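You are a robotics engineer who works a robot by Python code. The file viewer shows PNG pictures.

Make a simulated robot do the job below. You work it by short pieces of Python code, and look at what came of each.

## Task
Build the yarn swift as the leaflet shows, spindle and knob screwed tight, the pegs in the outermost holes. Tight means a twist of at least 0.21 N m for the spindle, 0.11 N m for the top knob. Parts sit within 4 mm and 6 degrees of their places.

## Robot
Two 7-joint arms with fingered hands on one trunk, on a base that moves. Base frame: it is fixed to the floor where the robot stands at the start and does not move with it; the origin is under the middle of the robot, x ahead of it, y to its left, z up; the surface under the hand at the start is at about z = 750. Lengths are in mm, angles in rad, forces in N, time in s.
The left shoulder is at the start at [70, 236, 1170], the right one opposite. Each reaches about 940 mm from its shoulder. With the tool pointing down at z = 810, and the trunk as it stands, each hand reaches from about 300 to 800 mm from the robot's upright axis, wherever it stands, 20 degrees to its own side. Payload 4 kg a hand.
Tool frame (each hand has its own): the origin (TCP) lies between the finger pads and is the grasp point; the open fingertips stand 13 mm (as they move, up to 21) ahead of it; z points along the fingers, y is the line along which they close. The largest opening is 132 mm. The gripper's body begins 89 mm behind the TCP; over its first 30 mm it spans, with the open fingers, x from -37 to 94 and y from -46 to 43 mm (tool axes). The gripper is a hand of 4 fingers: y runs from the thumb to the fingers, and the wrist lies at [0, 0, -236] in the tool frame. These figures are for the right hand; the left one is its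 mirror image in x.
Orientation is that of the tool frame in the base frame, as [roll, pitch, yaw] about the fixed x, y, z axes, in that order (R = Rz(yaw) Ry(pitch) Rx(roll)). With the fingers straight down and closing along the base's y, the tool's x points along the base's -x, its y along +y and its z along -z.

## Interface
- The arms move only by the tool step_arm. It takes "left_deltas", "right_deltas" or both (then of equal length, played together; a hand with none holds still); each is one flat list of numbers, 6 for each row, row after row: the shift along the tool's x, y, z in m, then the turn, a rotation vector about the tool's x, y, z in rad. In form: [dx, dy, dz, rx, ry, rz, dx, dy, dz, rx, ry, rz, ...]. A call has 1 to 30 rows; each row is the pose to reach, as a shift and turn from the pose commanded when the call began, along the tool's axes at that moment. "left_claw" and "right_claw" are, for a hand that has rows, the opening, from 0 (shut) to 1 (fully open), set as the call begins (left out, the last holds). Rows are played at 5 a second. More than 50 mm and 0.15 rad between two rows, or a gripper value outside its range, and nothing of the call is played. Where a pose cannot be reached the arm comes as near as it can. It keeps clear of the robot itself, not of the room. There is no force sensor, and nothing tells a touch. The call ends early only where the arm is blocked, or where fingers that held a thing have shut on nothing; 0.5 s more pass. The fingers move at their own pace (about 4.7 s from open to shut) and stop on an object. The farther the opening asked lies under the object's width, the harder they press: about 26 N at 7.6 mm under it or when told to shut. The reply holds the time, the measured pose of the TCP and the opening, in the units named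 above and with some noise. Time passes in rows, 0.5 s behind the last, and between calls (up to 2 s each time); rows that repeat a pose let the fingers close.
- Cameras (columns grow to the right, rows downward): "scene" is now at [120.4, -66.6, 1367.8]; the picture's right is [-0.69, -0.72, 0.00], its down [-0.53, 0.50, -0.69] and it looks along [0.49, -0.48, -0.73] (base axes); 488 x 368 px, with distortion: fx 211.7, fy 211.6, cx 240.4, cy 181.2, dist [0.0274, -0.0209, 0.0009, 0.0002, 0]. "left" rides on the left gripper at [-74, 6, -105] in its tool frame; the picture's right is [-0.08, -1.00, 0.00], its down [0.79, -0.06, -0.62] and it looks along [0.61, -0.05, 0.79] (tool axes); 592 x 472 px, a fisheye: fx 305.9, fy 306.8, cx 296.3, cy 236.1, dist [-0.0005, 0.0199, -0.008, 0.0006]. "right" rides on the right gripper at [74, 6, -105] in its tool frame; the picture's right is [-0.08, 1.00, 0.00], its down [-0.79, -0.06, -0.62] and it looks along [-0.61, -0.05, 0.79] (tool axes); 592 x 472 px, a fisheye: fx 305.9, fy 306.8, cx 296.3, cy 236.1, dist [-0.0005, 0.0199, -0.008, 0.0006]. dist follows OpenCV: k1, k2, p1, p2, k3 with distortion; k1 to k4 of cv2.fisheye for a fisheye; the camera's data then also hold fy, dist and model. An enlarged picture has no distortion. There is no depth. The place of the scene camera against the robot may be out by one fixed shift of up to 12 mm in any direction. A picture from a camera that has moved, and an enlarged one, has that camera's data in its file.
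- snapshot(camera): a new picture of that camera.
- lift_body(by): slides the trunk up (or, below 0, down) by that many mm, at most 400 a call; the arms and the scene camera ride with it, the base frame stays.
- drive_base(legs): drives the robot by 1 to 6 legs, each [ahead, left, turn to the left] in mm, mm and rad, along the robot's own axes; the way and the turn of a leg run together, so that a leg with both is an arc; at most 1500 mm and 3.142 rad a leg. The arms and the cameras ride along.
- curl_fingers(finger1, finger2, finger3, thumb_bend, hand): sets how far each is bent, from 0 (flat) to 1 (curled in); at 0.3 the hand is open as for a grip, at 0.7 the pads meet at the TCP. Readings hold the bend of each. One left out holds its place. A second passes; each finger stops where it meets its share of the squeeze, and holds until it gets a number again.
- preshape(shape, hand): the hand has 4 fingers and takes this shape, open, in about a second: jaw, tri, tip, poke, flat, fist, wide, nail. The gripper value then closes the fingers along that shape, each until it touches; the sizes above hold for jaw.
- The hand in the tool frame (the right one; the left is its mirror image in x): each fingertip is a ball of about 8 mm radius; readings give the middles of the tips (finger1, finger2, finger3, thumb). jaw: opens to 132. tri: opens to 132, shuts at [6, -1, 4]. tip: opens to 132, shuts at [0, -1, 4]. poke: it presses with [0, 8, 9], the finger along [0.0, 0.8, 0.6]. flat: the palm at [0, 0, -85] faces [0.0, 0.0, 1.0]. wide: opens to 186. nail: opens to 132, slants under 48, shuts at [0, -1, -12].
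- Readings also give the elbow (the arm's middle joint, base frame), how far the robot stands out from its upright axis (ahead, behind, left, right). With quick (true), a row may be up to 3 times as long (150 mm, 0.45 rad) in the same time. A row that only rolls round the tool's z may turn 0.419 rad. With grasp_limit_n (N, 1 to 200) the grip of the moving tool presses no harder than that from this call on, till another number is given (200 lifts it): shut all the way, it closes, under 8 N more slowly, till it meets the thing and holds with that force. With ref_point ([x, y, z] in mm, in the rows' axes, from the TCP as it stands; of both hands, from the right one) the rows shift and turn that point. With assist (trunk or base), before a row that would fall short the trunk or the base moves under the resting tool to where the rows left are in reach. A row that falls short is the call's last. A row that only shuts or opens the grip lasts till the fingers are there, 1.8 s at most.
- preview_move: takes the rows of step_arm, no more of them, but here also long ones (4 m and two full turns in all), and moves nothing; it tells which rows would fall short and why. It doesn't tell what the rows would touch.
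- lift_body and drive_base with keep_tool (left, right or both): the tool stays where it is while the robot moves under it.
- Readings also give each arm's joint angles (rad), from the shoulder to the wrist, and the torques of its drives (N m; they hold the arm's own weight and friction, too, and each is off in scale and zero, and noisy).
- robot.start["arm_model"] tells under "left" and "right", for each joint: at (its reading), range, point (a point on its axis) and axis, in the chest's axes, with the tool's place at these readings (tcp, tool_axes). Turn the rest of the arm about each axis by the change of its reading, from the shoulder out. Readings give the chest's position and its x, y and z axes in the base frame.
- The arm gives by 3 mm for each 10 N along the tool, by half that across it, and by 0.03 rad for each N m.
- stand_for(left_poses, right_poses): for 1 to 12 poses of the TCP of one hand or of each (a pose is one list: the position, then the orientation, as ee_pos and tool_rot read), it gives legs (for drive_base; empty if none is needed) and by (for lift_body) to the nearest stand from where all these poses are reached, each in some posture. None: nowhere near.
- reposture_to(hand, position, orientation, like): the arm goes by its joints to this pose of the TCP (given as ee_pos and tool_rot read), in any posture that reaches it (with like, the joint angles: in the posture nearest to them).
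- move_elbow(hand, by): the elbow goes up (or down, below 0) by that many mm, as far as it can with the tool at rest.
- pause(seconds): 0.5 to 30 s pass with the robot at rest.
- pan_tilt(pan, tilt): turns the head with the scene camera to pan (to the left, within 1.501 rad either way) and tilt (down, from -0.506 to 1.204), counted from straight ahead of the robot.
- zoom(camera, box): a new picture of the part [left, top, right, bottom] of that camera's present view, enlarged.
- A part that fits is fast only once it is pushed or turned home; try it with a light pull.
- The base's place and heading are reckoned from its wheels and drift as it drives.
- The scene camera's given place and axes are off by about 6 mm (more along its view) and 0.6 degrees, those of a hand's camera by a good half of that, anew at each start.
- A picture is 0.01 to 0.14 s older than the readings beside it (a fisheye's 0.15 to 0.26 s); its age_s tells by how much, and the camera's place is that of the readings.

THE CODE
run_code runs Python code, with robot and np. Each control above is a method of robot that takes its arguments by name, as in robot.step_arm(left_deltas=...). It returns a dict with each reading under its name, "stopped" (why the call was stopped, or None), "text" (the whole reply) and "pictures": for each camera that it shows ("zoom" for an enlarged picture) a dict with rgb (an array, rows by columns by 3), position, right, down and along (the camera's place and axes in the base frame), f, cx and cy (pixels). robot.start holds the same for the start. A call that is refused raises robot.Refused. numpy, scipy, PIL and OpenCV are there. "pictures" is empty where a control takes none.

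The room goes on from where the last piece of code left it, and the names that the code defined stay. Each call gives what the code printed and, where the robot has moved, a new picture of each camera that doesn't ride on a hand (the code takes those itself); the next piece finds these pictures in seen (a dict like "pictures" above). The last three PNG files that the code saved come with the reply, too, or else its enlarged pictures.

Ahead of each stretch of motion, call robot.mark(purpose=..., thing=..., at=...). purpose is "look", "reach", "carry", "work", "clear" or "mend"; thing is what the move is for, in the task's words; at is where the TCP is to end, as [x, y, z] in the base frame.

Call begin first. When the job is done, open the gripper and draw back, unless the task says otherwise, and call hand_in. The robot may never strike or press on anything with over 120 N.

Request:
begin()

```text
The code runs in /workdir/runs/start0.
clock: 0.0
left_ee_pos: [482.4, -43.8, 1075.8]
left_tool_rot: [3.14, -0.004, 3.141]
left_finger_gap: 131.9
left_shape: jaw
left_bend: [0.3, 0.3, 0.3, 0.3]
left_fingertips: [[-22.9, 74.1, 4.5], [-0.2, 73.7, 5.1], [22.8, 74.2, 5.2], [-0.1, -75.7, 4.4]]
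left_joint angles: [2.398, 0.016, -1.984, 1.567, -1.176, 0.826, -1.597]
left_joint torques: [15.84, 5.24, 5.64, -6.79, -0.02, -0.18, 0.05]
left_elbow: [315.3, 211.8, 1414.1]
right_ee_pos: [395.8, -510.1, 1087.2]
right_tool_rot: [3.14, 0.0, 3.141]
right_finger_gap: 132.1
right_shape: jaw
right_bend: [0.3, 0.3, 0.3, 0.3]
right_fingertips: [[22.9, 74.0, 5.3], [-0.2, 74.1, 4.9], [-22.7, 74.4, 4.8], [-0.6, -75.5, 4.3]]
right_joint angles: [0.023, 2.295, 0.026, 1.829, -1.4, 0.709, 0.323]
right_joint torques: [5.71, 13.69, 7.42, -4.39, 0.02, -0.04, 0.0]
right_elbow: [94.5, -494.1, 1398.5]
trunk travel left (down, up): [-649.0, 291.0]
robot x, y, heading: [2.0, -0.3, -0.001]
stands out: [584.0, 288.0, 301.0, 597.0]
chest position: [3.1, -2.6, 1169.1]
chest axes: [[1.0, 0.0, -0.0028], [0.0, 1.0, 0.0019], [0.0028, -0.0019, 1.0]]
head pan, tilt: [-0.764, 0.812]
at 0 s; pictures: scene
```

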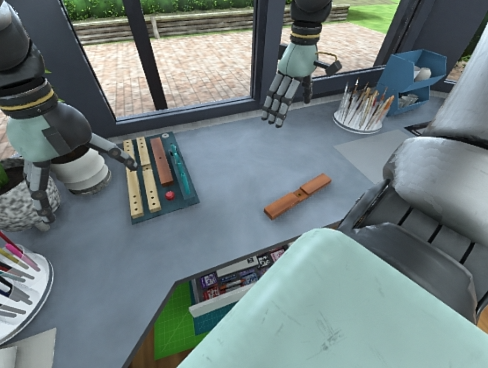

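```python
from PIL import Image
import cv2, os
print(robot.start.keys())
print(robot.start["arm_model"])
def save(p,name):
    Image.fromarray(np.asarray(p['rgb']).astype(np.uint8)).save(name)
z=robot.zoom(camera="scene",box=[110,120,220,230]); print(z['text']); 
p=z['pictures']['zoom']; print({k:v for k,v in p.items() if k!='rgb'}, p['rgb'].shape); save(p,'z1.png')
l=robot.snapshot(camera='left'); save(l['pictures']['left'],'l.png')
r=robot.snapshot(camera='right'); save(r['pictures']['right'],'r.png')
print({k:v for k,v in r['pictures']['right'].items() if k!='rgb'})
```

```text
dict_keys(['stopped', 'text', 'clock', 'left_ee_pos', 'left_tool_rot', 'left_finger_gap', 'left_shape', 'left_bend', 'left_fingertips', 'left_joint angles', 'left_joint torques', 'left_elbow', 'right_ee_pos', 'right_tool_rot', 'right_finger_gap', 'right_shape', 'right_bend', 'right_fingertips', 'right_joint angles', 'right_joint torques', 'right_elbow', 'trunk travel left (down, up)', 'robot x, y, heading', 'stands out', 'chest position', 'chest axes', 'head pan, tilt', 'pictures', 'arm_model'])
{'left': {'at': [2.39756, 0.01553, -1.98374, 1.56765, -1.17653, 0.82624, -1.59698], 'range': [[-1.15192, 2.96706], [-0.40143, 2.56563], [-2.56563, 2.56563], [0.03491, 2.51327], [-1.46608, 1.46608], [-2.00713, 2.00713], [-3.00197, 3.00197]], 'point': [[66.8, 164.5, 0.2], [66.8, 237.7, 0.0], [137.1, 239.5, 76.9], [310.9, 214.8, 248.1], [418.3, -41.3, 199.4], [476.2, -39.9, 146.5], [476.4, -40.1, 91.5]], 'axis': [[0.0, -1.0, 0.0019], [-0.7376, 0.0013, 0.6752], [-0.6751, -0.0169, -0.7375], [0.6714, 0.4001, -0.6238], [-0.6741, -0.0198, -0.7383], [-0.0262, 0.9997, -0.0029], [-0.0044, 0.0028, 1.0]], 'slides': [False, False, False, False, False, False, False], 'tcp': [477.2, -40.6, -89.9], 'tool_axes': [[-1.0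, 0.0, -0.0044], [0.0, 1.0, -0.0028], [0.0044, -0.0028, -1.0]]}, 'right': {'at': [0.02356, 2.29511, 0.02635, 1.82841, -1.4001, 0.70825, 0.32323], 'range': [[-1.15192, 2.96706], [-0.40143, 2.56563], [-2.56563, 2.56563], [0.03491, 2.51327], [-1.46608, 1.46608], [-2.00713, 2.00713], [-3.00197, 3.00197]], 'point': [[66.8, -160.0, 0.8], [66.8, -233.3, 0.9], [65.0, -311.2, 70.1], [92.1, -492.5, 232.9], [371.4, -456.9, 218.5], [387.9, -505.4, 159.1], [388.1, -505.6, 104.1]], 'axis': [[0.0, -1.0, 0.0019], [-0.9997, 0.0, -0.0263], [-0.0174, -0.7477, 0.6638], [-0.0461, 0.6638, 0.7465], [0.2377, -0.7186, 0.6536], [0.9483, 0.3172, 0.0039], [0.005, -0.0025, -1.0]], 'slides': [False, False, False, False, False, False, False], 'tcp': [389.0, -506.0, -77.2], 'tool_axes': [[-1.0, 0.0004, -0.005], [0.0004, 1.0, -0.0025], [0.005, -0.0025, -1.0]]}}
3.39 times; it has an f, cx and cy of its own
{'position': array([ 120.4,  -66.6, 1367.8]), 'right': array([-6.923e-01, -7.217e-01,  5.000e-04]), 'down': array([-0.5254,  0.5035, -0.6858]), 'along': array([ 0.4947, -0.4751, -0.7277]), 'f': 717.7, 'cx': 498.0, 'cy': 207.1, 'age_s': 0.016} (372, 488, 3)
{'position': array([ 319.9, -504.2, 1192.1]), 'right': array([7.75e-02, 9.97e-01, 5.00e-04]), 'down': array([ 0.786 , -0.0614,  0.6153]), 'along': array([ 0.6134, -0.0472, -0.7883]), 'f': 305.9, 'cx': 296.3, 'cy': 236.1, 'fy': 306.8, 'dist': array([-0.0005,  0.0199, -0.008 ,  0.0006]), 'model': 'fisheye', 'age_s': 0.196}
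at 0 s; pictures: z1.png, l.png, r.png
```

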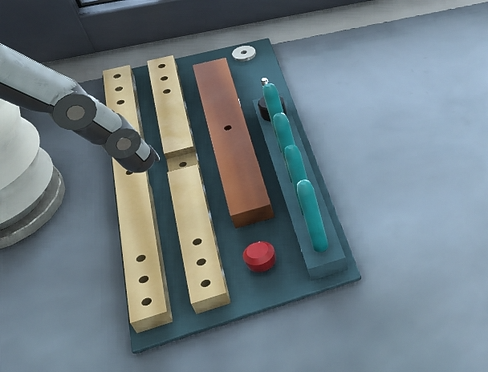

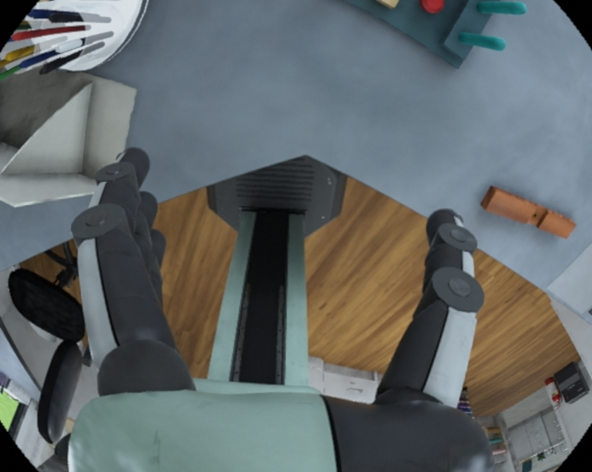

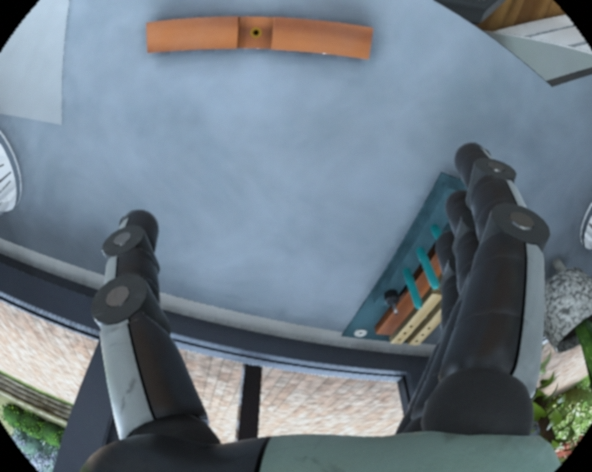

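```python
def zoom(cam,box,name=None):
    z=robot.zoom(camera=cam,box=box); p=z['pictures']['zoom']
    if name: save(p,name)
    return p
s=robot.snapshot(camera='scene')['pictures']['scene']
Image.fromarray(s['rgb']).resize((1464,1104),Image.LANCZOS).save('s.png')
zoom('scene',[320,100,440,200],'z1.png')
zoom('scene',[250,160,345,232],'z2.png')
```

```text
at 0 s; pictures: s.png, z1.png, z2.png
```

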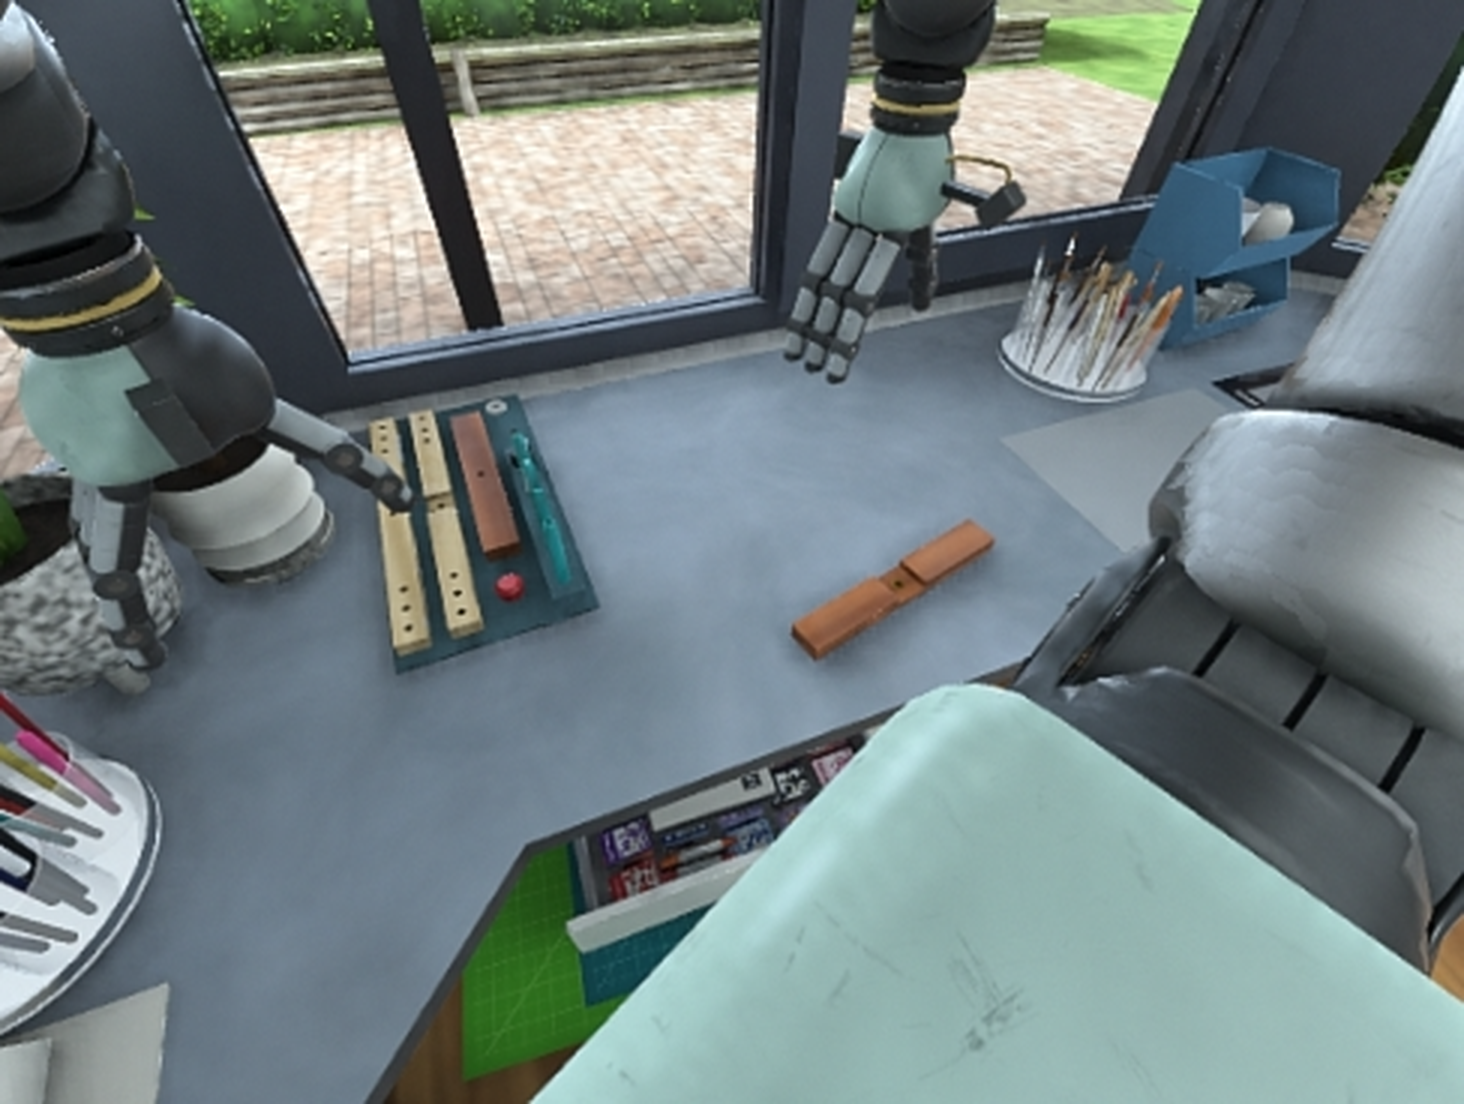

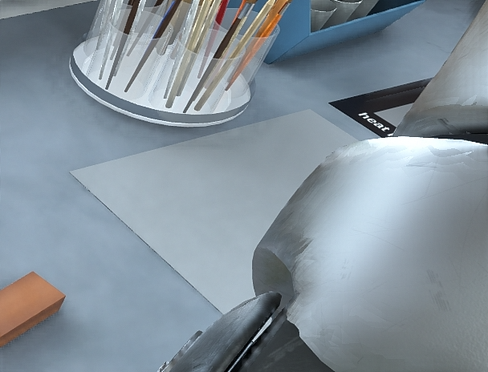

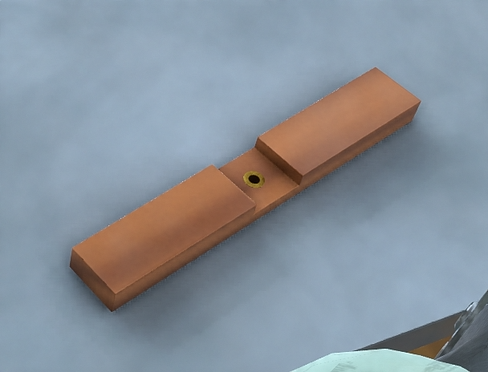

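```python
zoom('left',[0,50,180,220],'z1.png')
zoom('right',[0,0,160,140],'z2.png')
zoom('scene',[0,290,104,368],'z3.png')
```

```text
at 0 s; pictures: z1.png, z2.png, z3.png
```

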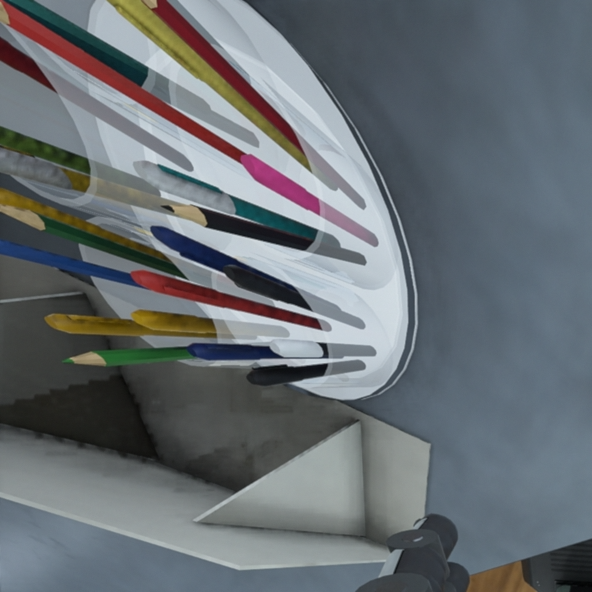

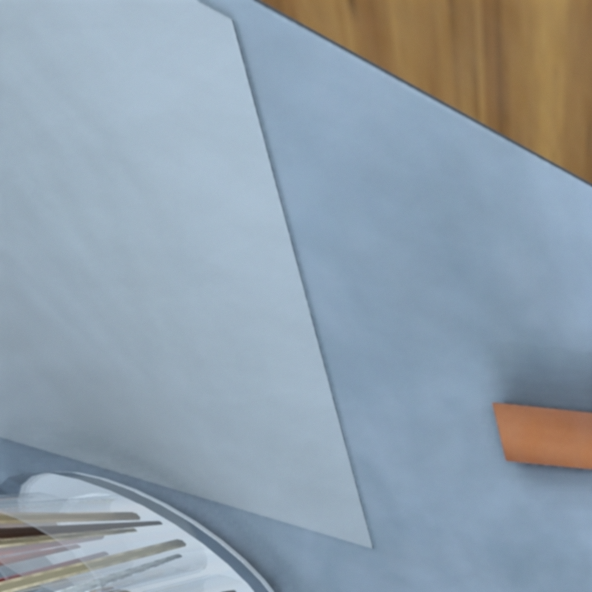

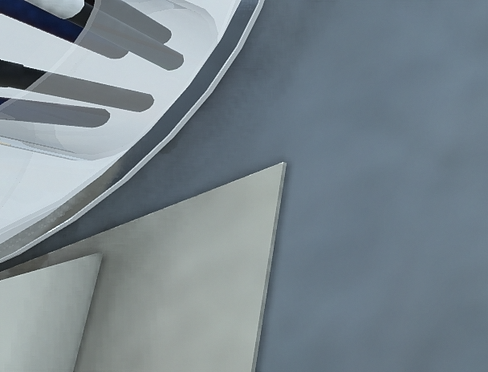

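```python
def ray(p,u,v):
    f=p['f']; fy=p.get('fy',f)
    K=np.array([[f,0,p['cx']],[0,fy,p['cy']],[0,0,1.]])
    pts=np.array([[[u,v]]],float)
    if 'dist' in p and p['dist'] is not None:
        if p.get('model')=='fisheye':
            n=cv2.fisheye.undistortPoints(pts,K,np.array(p['dist'],float))[0,0]
        else:
            n=cv2.undistortPoints(pts,K,np.array(p['dist'],float))[0,0]
    else:
        n=[(u-p['cx'])/f,(v-p['cy'])/fy]
    d=np.array(p['right'])*n[0]+np.array(p['down'])*n[1]+np.array(p['along'])
    return np.array(p['position'],float),d/np.linalg.norm(d)
def onz(p,u,v,z):
    o,d=ray(p,u,v); return o+d*(z-o[2])/d[2]
def proj(p,X):
    X=np.atleast_2d(np.array(X,float))
    R=np.array([p['right'],p['down'],p['along']]); C=(X-np.array(p['position']))@R.T
    f=p['f']; fy=p.get('fy',f)
    x=C[:,0]/C[:,2]; y=C[:,1]/C[:,2]
    if 'dist' in p and p['dist'] is not None:
        k=p['dist']
        if p.get('model')=='fisheye':
            rr=np.hypot(C[:,0],C[:,1]); th=np.arctan2(rr,C[:,2]); td=th*(1+k[0]*th**2+k[1]*th**4+k[2]*th**6+k[3]*th**8)
            x=C[:,0]/np.maximum(rr,1e-9)*td; y=C[:,1]/np.maximum(rr,1e-9)*td
        else:
            r2=x*x+y*y; g=1+k[0]*r2+k[1]*r2**2+k[4]*r2**3
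            x,y=x*g+2*k[2]*x*y+k[3]*(r2+2*x*x), y*g+k[2]*(r2+2*y*y)+2*k[3]*x*y
    return np.stack([f*x+p['cx'],fy*y+p['cy']],1)
def tri(*obs):
    A=np.zeros((3,3));b=np.zeros(3);rs=[]
    for p,u,v in obs:
        o,d=ray(p,u,v); M=np.eye(3)-np.outer(d,d); A+=M;b+=M@o; rs.append((o,M))
    X=np.linalg.solve(A,b); return X,[round(float(np.linalg.norm(M@(X-o))),2) for o,M in rs]
np.set_printoptions(precision=2,suppress=True)
print({k:v for k,v in s.items() if k!='rgb'})
for n,(u,v) in dict(foot=(897,582),matA=(397,672),matB=(597,605),matC=(516,394),corner=(528,845),sheet=(1001,438),edge=(1025,660)).items():
    print(n,onz(s,u/3,v/3,750))
s0=s
robot.mark(purpose='look',thing='leaflet',at=[482,-44,1076])
r=robot.pan_tilt(pan=0.45,tilt=0.65); print(r['text'])
```

```text
{'position': array([ 120.4,  -66.6, 1367.8]), 'right': array([-0.69, -0.72,  0.  ]), 'down': array([-0.53,  0.5 , -0.69]), 'along': array([ 0.49, -0.48, -0.73]), 'f': 211.7, 'cx': 240.4, 'cy': 181.2, 'fy': 211.6, 'dist': array([ 0.03, -0.02,  0.  ,  0.  ,  0.  ]), 'model': 'radial', 'age_s': 0.016}
foot [ 338.82 -584.09  750.  ]
matA [648.86 -72.28 750.  ]
matB [ 571.05 -288.77  750.  ]
matC [1037.46 -460.17  750.  ]
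corner [388.65 -78.3  750.  ]
sheet [ 400.5 -947.2  750. ]
edge [ 171.14 -593.24  750.  ]
clock: 1.8
left_ee_pos: [482.2, -43.6, 1076.0]
left_tool_rot: [3.14, -0.004, 3.141]
left_finger_gap: 131.9
left_shape: jaw
left_bend: [0.3, 0.3, 0.3, 0.3]
left_fingertips: [[-22.9, 74.1, 4.5], [-0.2, 73.7, 5.1], [22.8, 74.2, 5.2], [-0.1, -75.7, 4.4]]
left_joint angles: [2.398, 0.014, -1.984, 1.567, -1.178, 0.829, -1.599]
left_joint torques: [15.85, 5.36, 5.78, -6.86, -0.04, -0.17, 0.07]
left_elbow: [315.3, 211.8, 1414.1]
right_ee_pos: [395.6, -509.9, 1087.1]
right_tool_rot: [3.14, -0.002, 3.141]
right_finger_gap: 132.1
right_shape: jaw
right_bend: [0.3, 0.3, 0.3, 0.3]
right_fingertips: [[22.9, 74.0, 5.3], [-0.2, 74.1, 4.9], [-22.7, 74.4, 4.8], [-0.6, -75.5, 4.3]]
right_joint angles: [0.023, 2.295, 0.026, 1.829, -1.4, 0.709, 0.323]
right_joint torques: [5.29, 13.49, 6.8, -4.68, 0.07, -0.08, 0.03]
right_elbow: [94.5, -494.1, 1398.5]
trunk travel left (down, up): [-649.0, 291.0]
robot x, y, heading: [2.0, -0.3, -0.001]
stands out: [583.0, 288.0, 301.0, 597.0]
chest position: [3.1, -2.6, 1169.1]
chest axes: [[1.0, 0.0, -0.0028], [0.0, 1.0, 0.0019], [0.0028, -0.0019, 1.0]]
head pan, tilt: [0.45, 0.651]
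at 2 s; pictures: scene
```

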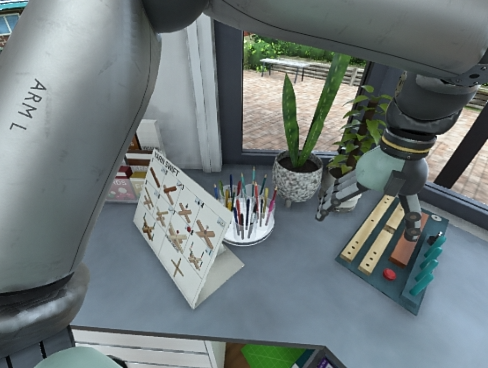

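```python
s1=seen['scene']
zl=zoom('scene',[120,140,240,315],'z1.png'); print(zl['rgb'].shape, zl['f'])
# mosaic of 6x zooms rectified on the leaflet plane
zs=[]
for x0 in (125,170):
    for y0 in (140,180,220,256):
        zs.append(zoom('scene',[x0,y0,x0+78,y0+58]))
print([ (round(z['f']),z['cx'],z['cy']) for z in zs], zs[0]['along'], s1['along'])
```

```text
(372, 488, 3) 453.6
[(1335, 723.4, 262.9), (1334, 722.6, 11.5), (1334, 722.0, -238.0), (1335, 721.7, -462.7), (1328, 440.4, 262.5), (1328, 440.4, 12.3), (1329, 440.4, -237.4), (1332, 440.2, -461.9)] [ 0.71  0.35 -0.61] [ 0.71  0.35 -0.61]
at 2 s; pictures: z1.png
```

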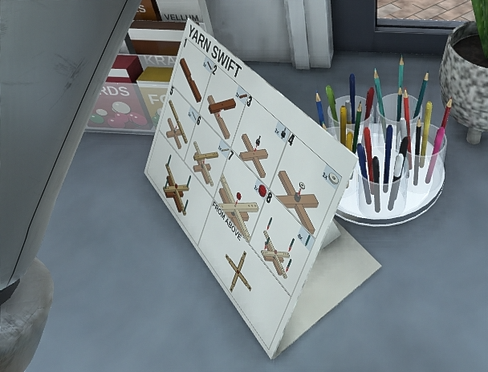

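```python
def nrm(p,u,v): return [(u-p['cx'])/p['f'],(v-p['cy'])/p['f']]
cs=np.float32([nrm(zl,*c) for c in [(188,20),(357,155),(272,359),(144,172)]])
W,H=1600,1500
Hm=cv2.getPerspectiveTransform(np.float32([[0,0],[W,0],[W,H],[0,H]]),cs)
acc=np.zeros((H,W,3));wt=np.zeros((H,W,1))
for z in zs:
    K=np.array([[z['f'],0,z['cx']],[0,z['f'],z['cy']],[0,0,1]])
    M=K@Hm
    im=cv2.warpPerspective(z['rgb'].astype(np.float32),M,(W,H),flags=cv2.INTER_CUBIC|cv2.WARP_INVERSE_MAP)
    m=np.zeros(z['rgb'].shape[:2],np.float32); m[3:-3,3:-3]=1
    w=cv2.warpPerspective(m,M,(W,H),flags=cv2.INTER_LINEAR|cv2.WARP_INVERSE_MAP)[...,None]
    acc+=im*w;wt+=w
out=np.clip(acc/np.maximum(wt,1e-6),0,255).astype(np.uint8)
Image.fromarray(out).save('leaf.png')
print(onz(zl,272,359,750),onz(zl,144,172,750))
```

```text
[315.82 270.16 750.  ] [477.21 674.94 750.  ]
at 2 s; pictures: leaf.png
```

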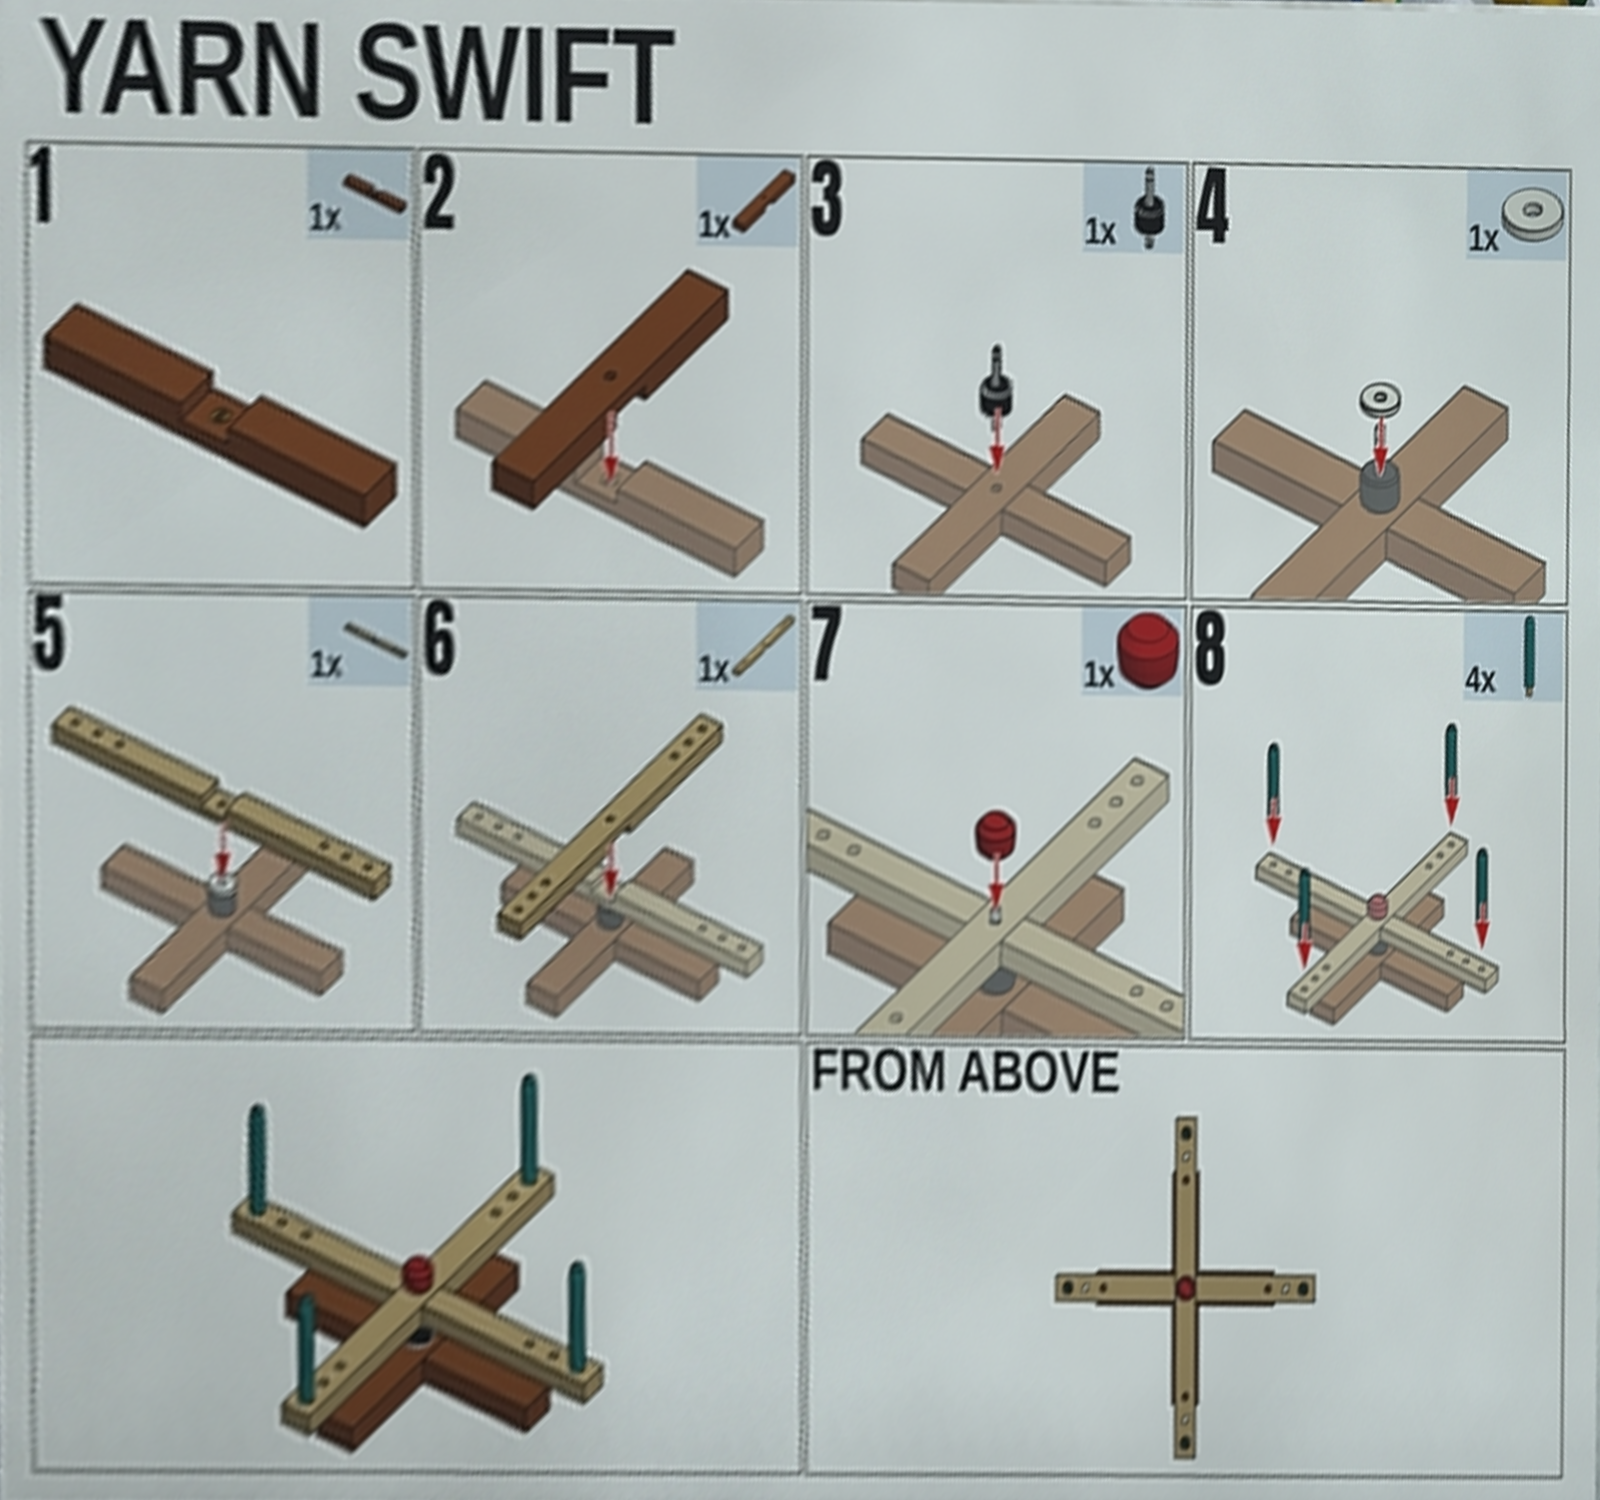

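```python
za1=zoom('scene',[395,200,459,248]); za2=zoom('scene',[370,245,450,305])
robot.mark(purpose='look',thing='yarn swift parts',at=[482,-44,1076])
r=robot.pan_tilt(pan=-0.6,tilt=0.75)
s2=robot.snapshot(camera='scene')['pictures']['scene']
print({k:v for k,v in s2.items() if k!='rgb'})
def mosaic(cam,box,scale=6,bw=None):
    """undistorted stitched zoom"""
    base=robot.snapshot(camera=cam)['pictures'][cam]
    bw,bh=(78,58)
    xs=np.linspace(box[0],max(box[0],box[2]-bw),int(np.ceil(max(0,box[2]-box[0]-bw)/(bw-8)))+1)
    ys=np.linspace(box[1],max(box[1],box[3]-bh),int(np.ceil(max(0,box[3]-box[1]-bh)/(bh-8)))+1)
    f=base['f']*scale; cx=(base['cx']-box[0])*scale; cy=(base['cy']-box[1])*scale
    W=int((box[2]-box[0])*scale);H=int((box[3]-box[1])*scale)
    K0=np.array([[f,0,cx],[0,f,cy],[0,0,1]]); R0=np.array([base['right'],base['down'],base['along']])
    acc=np.zeros((H,W,3));wt=np.zeros((H,W,1))
    for x in xs:
        for y in ys:
            z=zoom(cam,[int(x),int(y),int(x)+bw,int(y)+bh])
            K=np.array([[z['f'],0,z['cx']],[0,z['f'],z['cy']],[0,0,1]]); R=np.array([z['right'],z['down'],z['along']])
            M=K@R@np.linalg.inv(R0)@np.linalg.inv(K0)
            im=cv2.warpPerspective(z['rgb'].astype(np.float32),M,(W,H),flags=cv2.INTER_CUBIC|cv2.WARP_INVERSE_MAP)
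            m=np.zeros(z['rgb'].shape[:2],np.float32); m[3:-3,3:-3]=1
            w=cv2.warpPerspective(m,M,(W,H),flags=cv2.INTER_LINEAR|cv2.WARP_INVERSE_MAP)[...,None]
            acc+=im*w;wt+=w
    out=np.clip(acc/np.maximum(wt,1e-6),0,255).astype(np.uint8)
    return dict(rgb=out,position=base['position'],right=base['right'],down=base['down'],along=base['along'],f=f,cx=cx,cy=cy)
uv=proj(s2,[[648,-72,750],[571,-288,750],[1037,-460,750],[1110,-240,750]]); print(uv)
bx=[int(uv[:,0].min())-8,int(uv[:,1].min())-12,int(uv[:,0].max())+8,int(uv[:,1].max())+8]
m1=mosaic('scene',bx,12); save(m1,'m1.png'); print(bx,m1['rgb'].shape)
```

```text
{'position': array([ 133. ,  -56.8, 1373.5]), 'right': array([-0.56, -0.83,  0.  ]), 'down': array([-0.57,  0.39, -0.73]), 'along': array([ 0.6 , -0.41, -0.69]), 'f': 211.7, 'cx': 240.4, 'cy': 181.2, 'fy': 211.6, 'dist': array([ 0.03, -0.02,  0.  ,  0.  ,  0.  ]), 'model': 'radial', 'age_s': 0.026}
[[160.87 226.14]
 [225.25 212.77]
 [207.39 141.51]
 [162.49 148.26]]
[152, 129, 233, 234] (1260, 972, 3)
at 4 s; pictures: scene, m1.png
```

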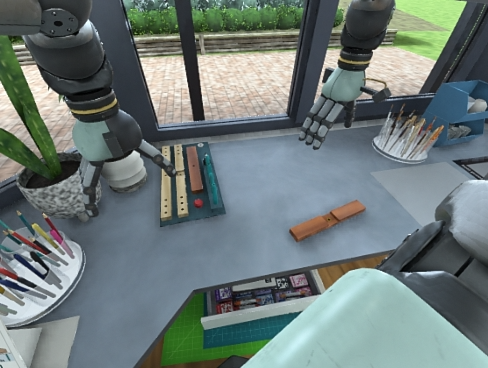

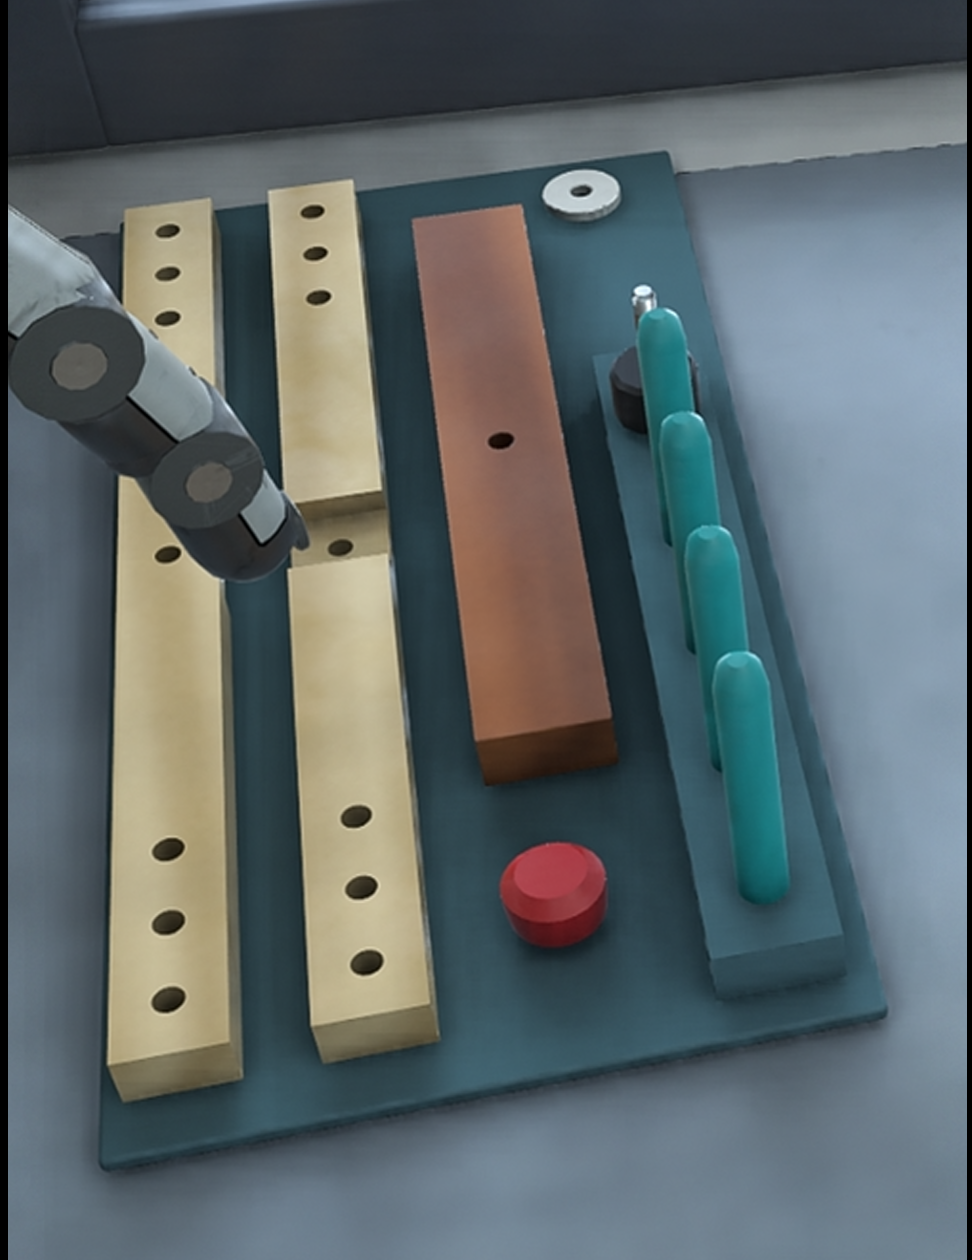

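```python
zr1=zoom('right',[330,220,460,350],'z1.png')
zr2=zoom('right',[135,0,385,100],'z2.png')
zl1=zoom('left',[360,0,540,90],'z3.png')
for z in (zr1,zr2,zl1): print({k:v for k,v in z.items() if k!='rgb'},z['rgb'].shape)
```

```text
{'position': array([ 319.8, -504. , 1192. ]), 'right': array([0.08, 1.  , 0.  ]), 'down': array([ 0.79, -0.06,  0.61]), 'along': array([ 0.61, -0.05, -0.79]), 'f': 1153.2, 'cx': -128.0, 'cy': 79.7, 'age_s': 0.206} (592, 592, 3)
{'position': array([ 319.8, -504. , 1192. ]), 'right': array([0.08, 1.  , 0.  ]), 'down': array([ 0.79, -0.06,  0.61]), 'along': array([ 0.61, -0.05, -0.79]), 'f': 526.4, 'cx': 394.0, 'cy': 709.0, 'age_s': 0.206} (592, 592, 3)
{'position': array([ 558.3,  -39.6, 1182.2]), 'right': array([ 0.08, -1.  , -0.  ]), 'down': array([-0.78, -0.06,  0.62]), 'along': array([-0.62, -0.05, -0.79]), 'f': 513.4, 'cx': -117.6, 'cy': 772.9, 'age_s': 0.226} (592, 592, 3)
at 4 s; pictures: z1.png, z2.png, z3.png
```

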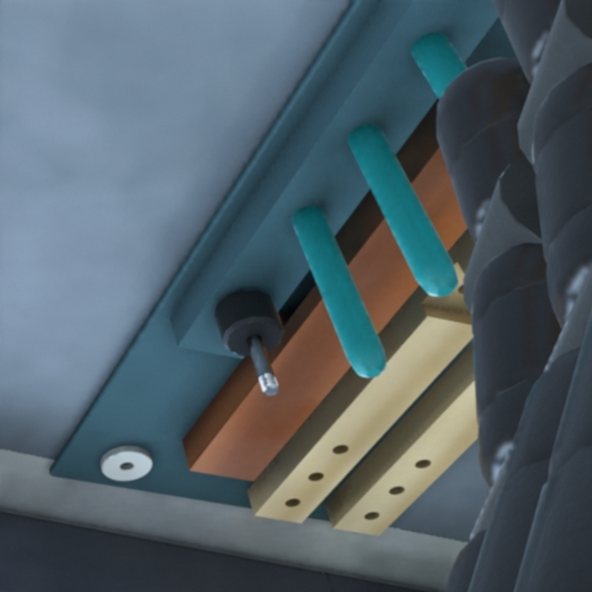

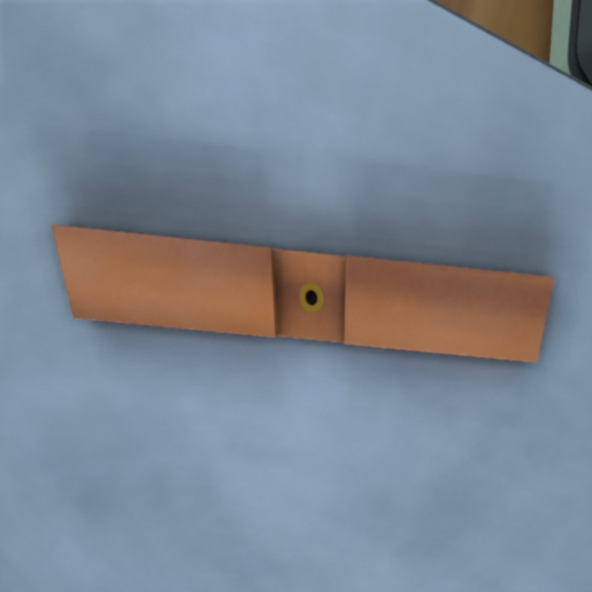

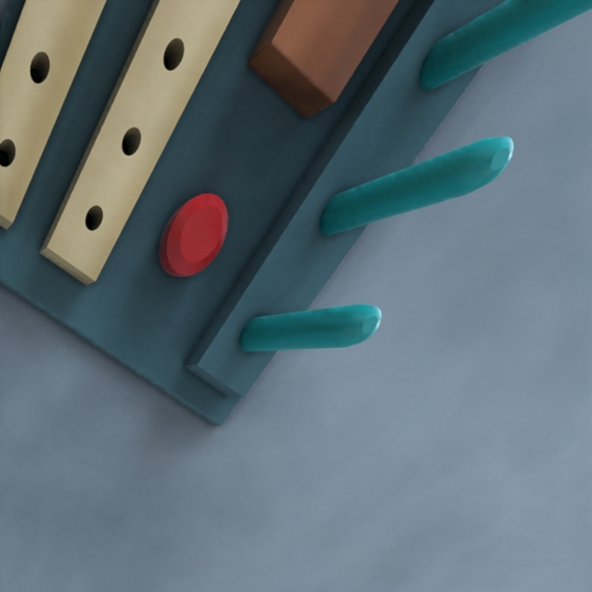

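```python
pairs={
'washer':[(m1,581,190),(zr1,126.5,466)],
'spindle top':[(m1,643,291),(zr1,270,389)],
'peg4 top':[(m1,660,314),(zr1,372,372)],
'peg3 top':[(m1,682,418),(zr1,442,292)],
'peg2 top':[(m1,709,533),(zl1,505,152)],
'peg1 top':[(m1,737,660),(zl1,373,319)],
'A1 h1':[(m1,312,211),(zr1,292.5,503)],
'A1 h2':[(m1,315.5,253),(zr1,316,477)],
'A1 h3':[(m1,318.5,297),(zr1,340,449.5)],
'A2 h1':[(m1,167.5,231),(zr1,372,516)],
'A2 h2':[(m1,167.5,273),(zr1,396.5,490.5)],
'A2 h3':[(m1,167.5,318),(zr1,423,464)],
'A1 h4':[(m1,356,816),(zl1,174,54)],
'A1 h5':[(m1,361,887),(zl1,131,141)],
'A1 h6':[(m1,367,962),(zl1,94,217.5)],
'A2 h5':[(m1,168,922),(zl1,40,67)],
'knob':[(m1,550,870),(zl1,201,231)],
'matB':[(m1,886,1012),(zl1,220,425)],
'matC':[(m1,668,152),(zr1,51,473)],
'F2 far r':[(m1,522,205),(zr1,191,469)],
'F2 near r bot':[(m1,617,762),(zl1,307,118)],
'F2 near r top':[(m1,611,717),(zl1,333,100)],
'rack nl':[(m1,710,960),(zl1,198,366)],
}
for k,v in pairs.items(): print(k,*tri(*v))
uv=proj(s2,[[339,-584,760]]); print(uv)
m2=mosaic('scene',[285,190,375,250],12); save(m2,'m2.png')
```

```text
washer [ 973.43 -393.75  777.14] [9.81, 9.81]
spindle top [ 807.62 -344.91  845.41] [9.08, 9.08]
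peg4 top [ 742.03 -321.6   886.11] [8.04, 8.04]
peg3 top [ 692.41 -303.05  885.7 ] [7.54, 7.54]
peg2 top [ 644.44 -278.58  885.2 ] [8.53, 8.53]
peg1 top [ 594.4  -259.67  885.29] [8.12, 8.12]
A1 h1 [1001.8  -290.47  790.3 ] [9.73, 9.73]
A1 h2 [ 973.21 -280.39  790.68] [9.57, 9.57]
A1 h3 [ 945.68 -270.35  790.31] [9.46, 9.46]
A2 h1 [1020.56 -237.72  790.47] [9.74, 9.74]
A2 h2 [ 992.8  -227.77  790.47] [9.8, 9.8]
A2 h3 [ 964.55 -217.59  790.65] [9.58, 9.58]
A1 h4 [ 680.29 -167.45  804.48] [7.09, 7.09]
A1 h5 [ 654.29 -157.81  803.49] [6.88, 6.88]
A1 h6 [ 628.32 -148.49  802.22] [6.54, 6.54]
A2 h5 [ 669.99 -106.68  808.54] [5.73, 5.73]
knob [ 628.62 -206.28  802.44] [7.66, 7.66]
matB [ 548.07 -272.48  772.22] [7.33, 7.33]
matC [ 985.9  -440.2   771.81] [10.03, 10.03]
F2 far r [ 951.84 -359.44  794.98] [9.55, 9.55]
F2 near r bot [ 674.74 -249.65  782.23] [7.98, 7.98]
F2 near r top [ 676.03 -250.31  800.29] [8.64, 8.64]
rack nl [ 575.6  -231.23  797.66] [6.97, 6.97]
[[329.66 216.64]]
at 4 s; pictures: m2.png
```

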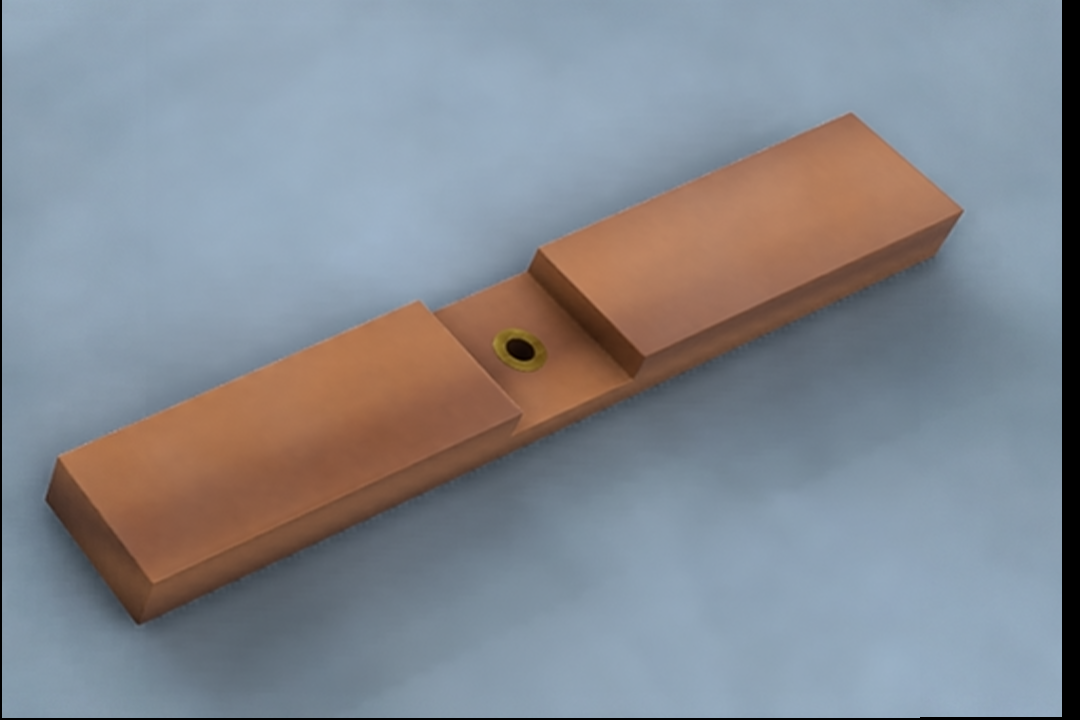

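```python
mh_l=mosaic('scene',[60,90,190,225],8); save(mh_l,'z1.png')
mh_r=mosaic('scene',[290,50,395,160],10); save(mh_r,'z2.png')
md=mosaic('scene',[130,255,370,368],6); save(md,'z3.png')
```

```text
at 4 s; pictures: z1.png, z2.png, z3.png
```

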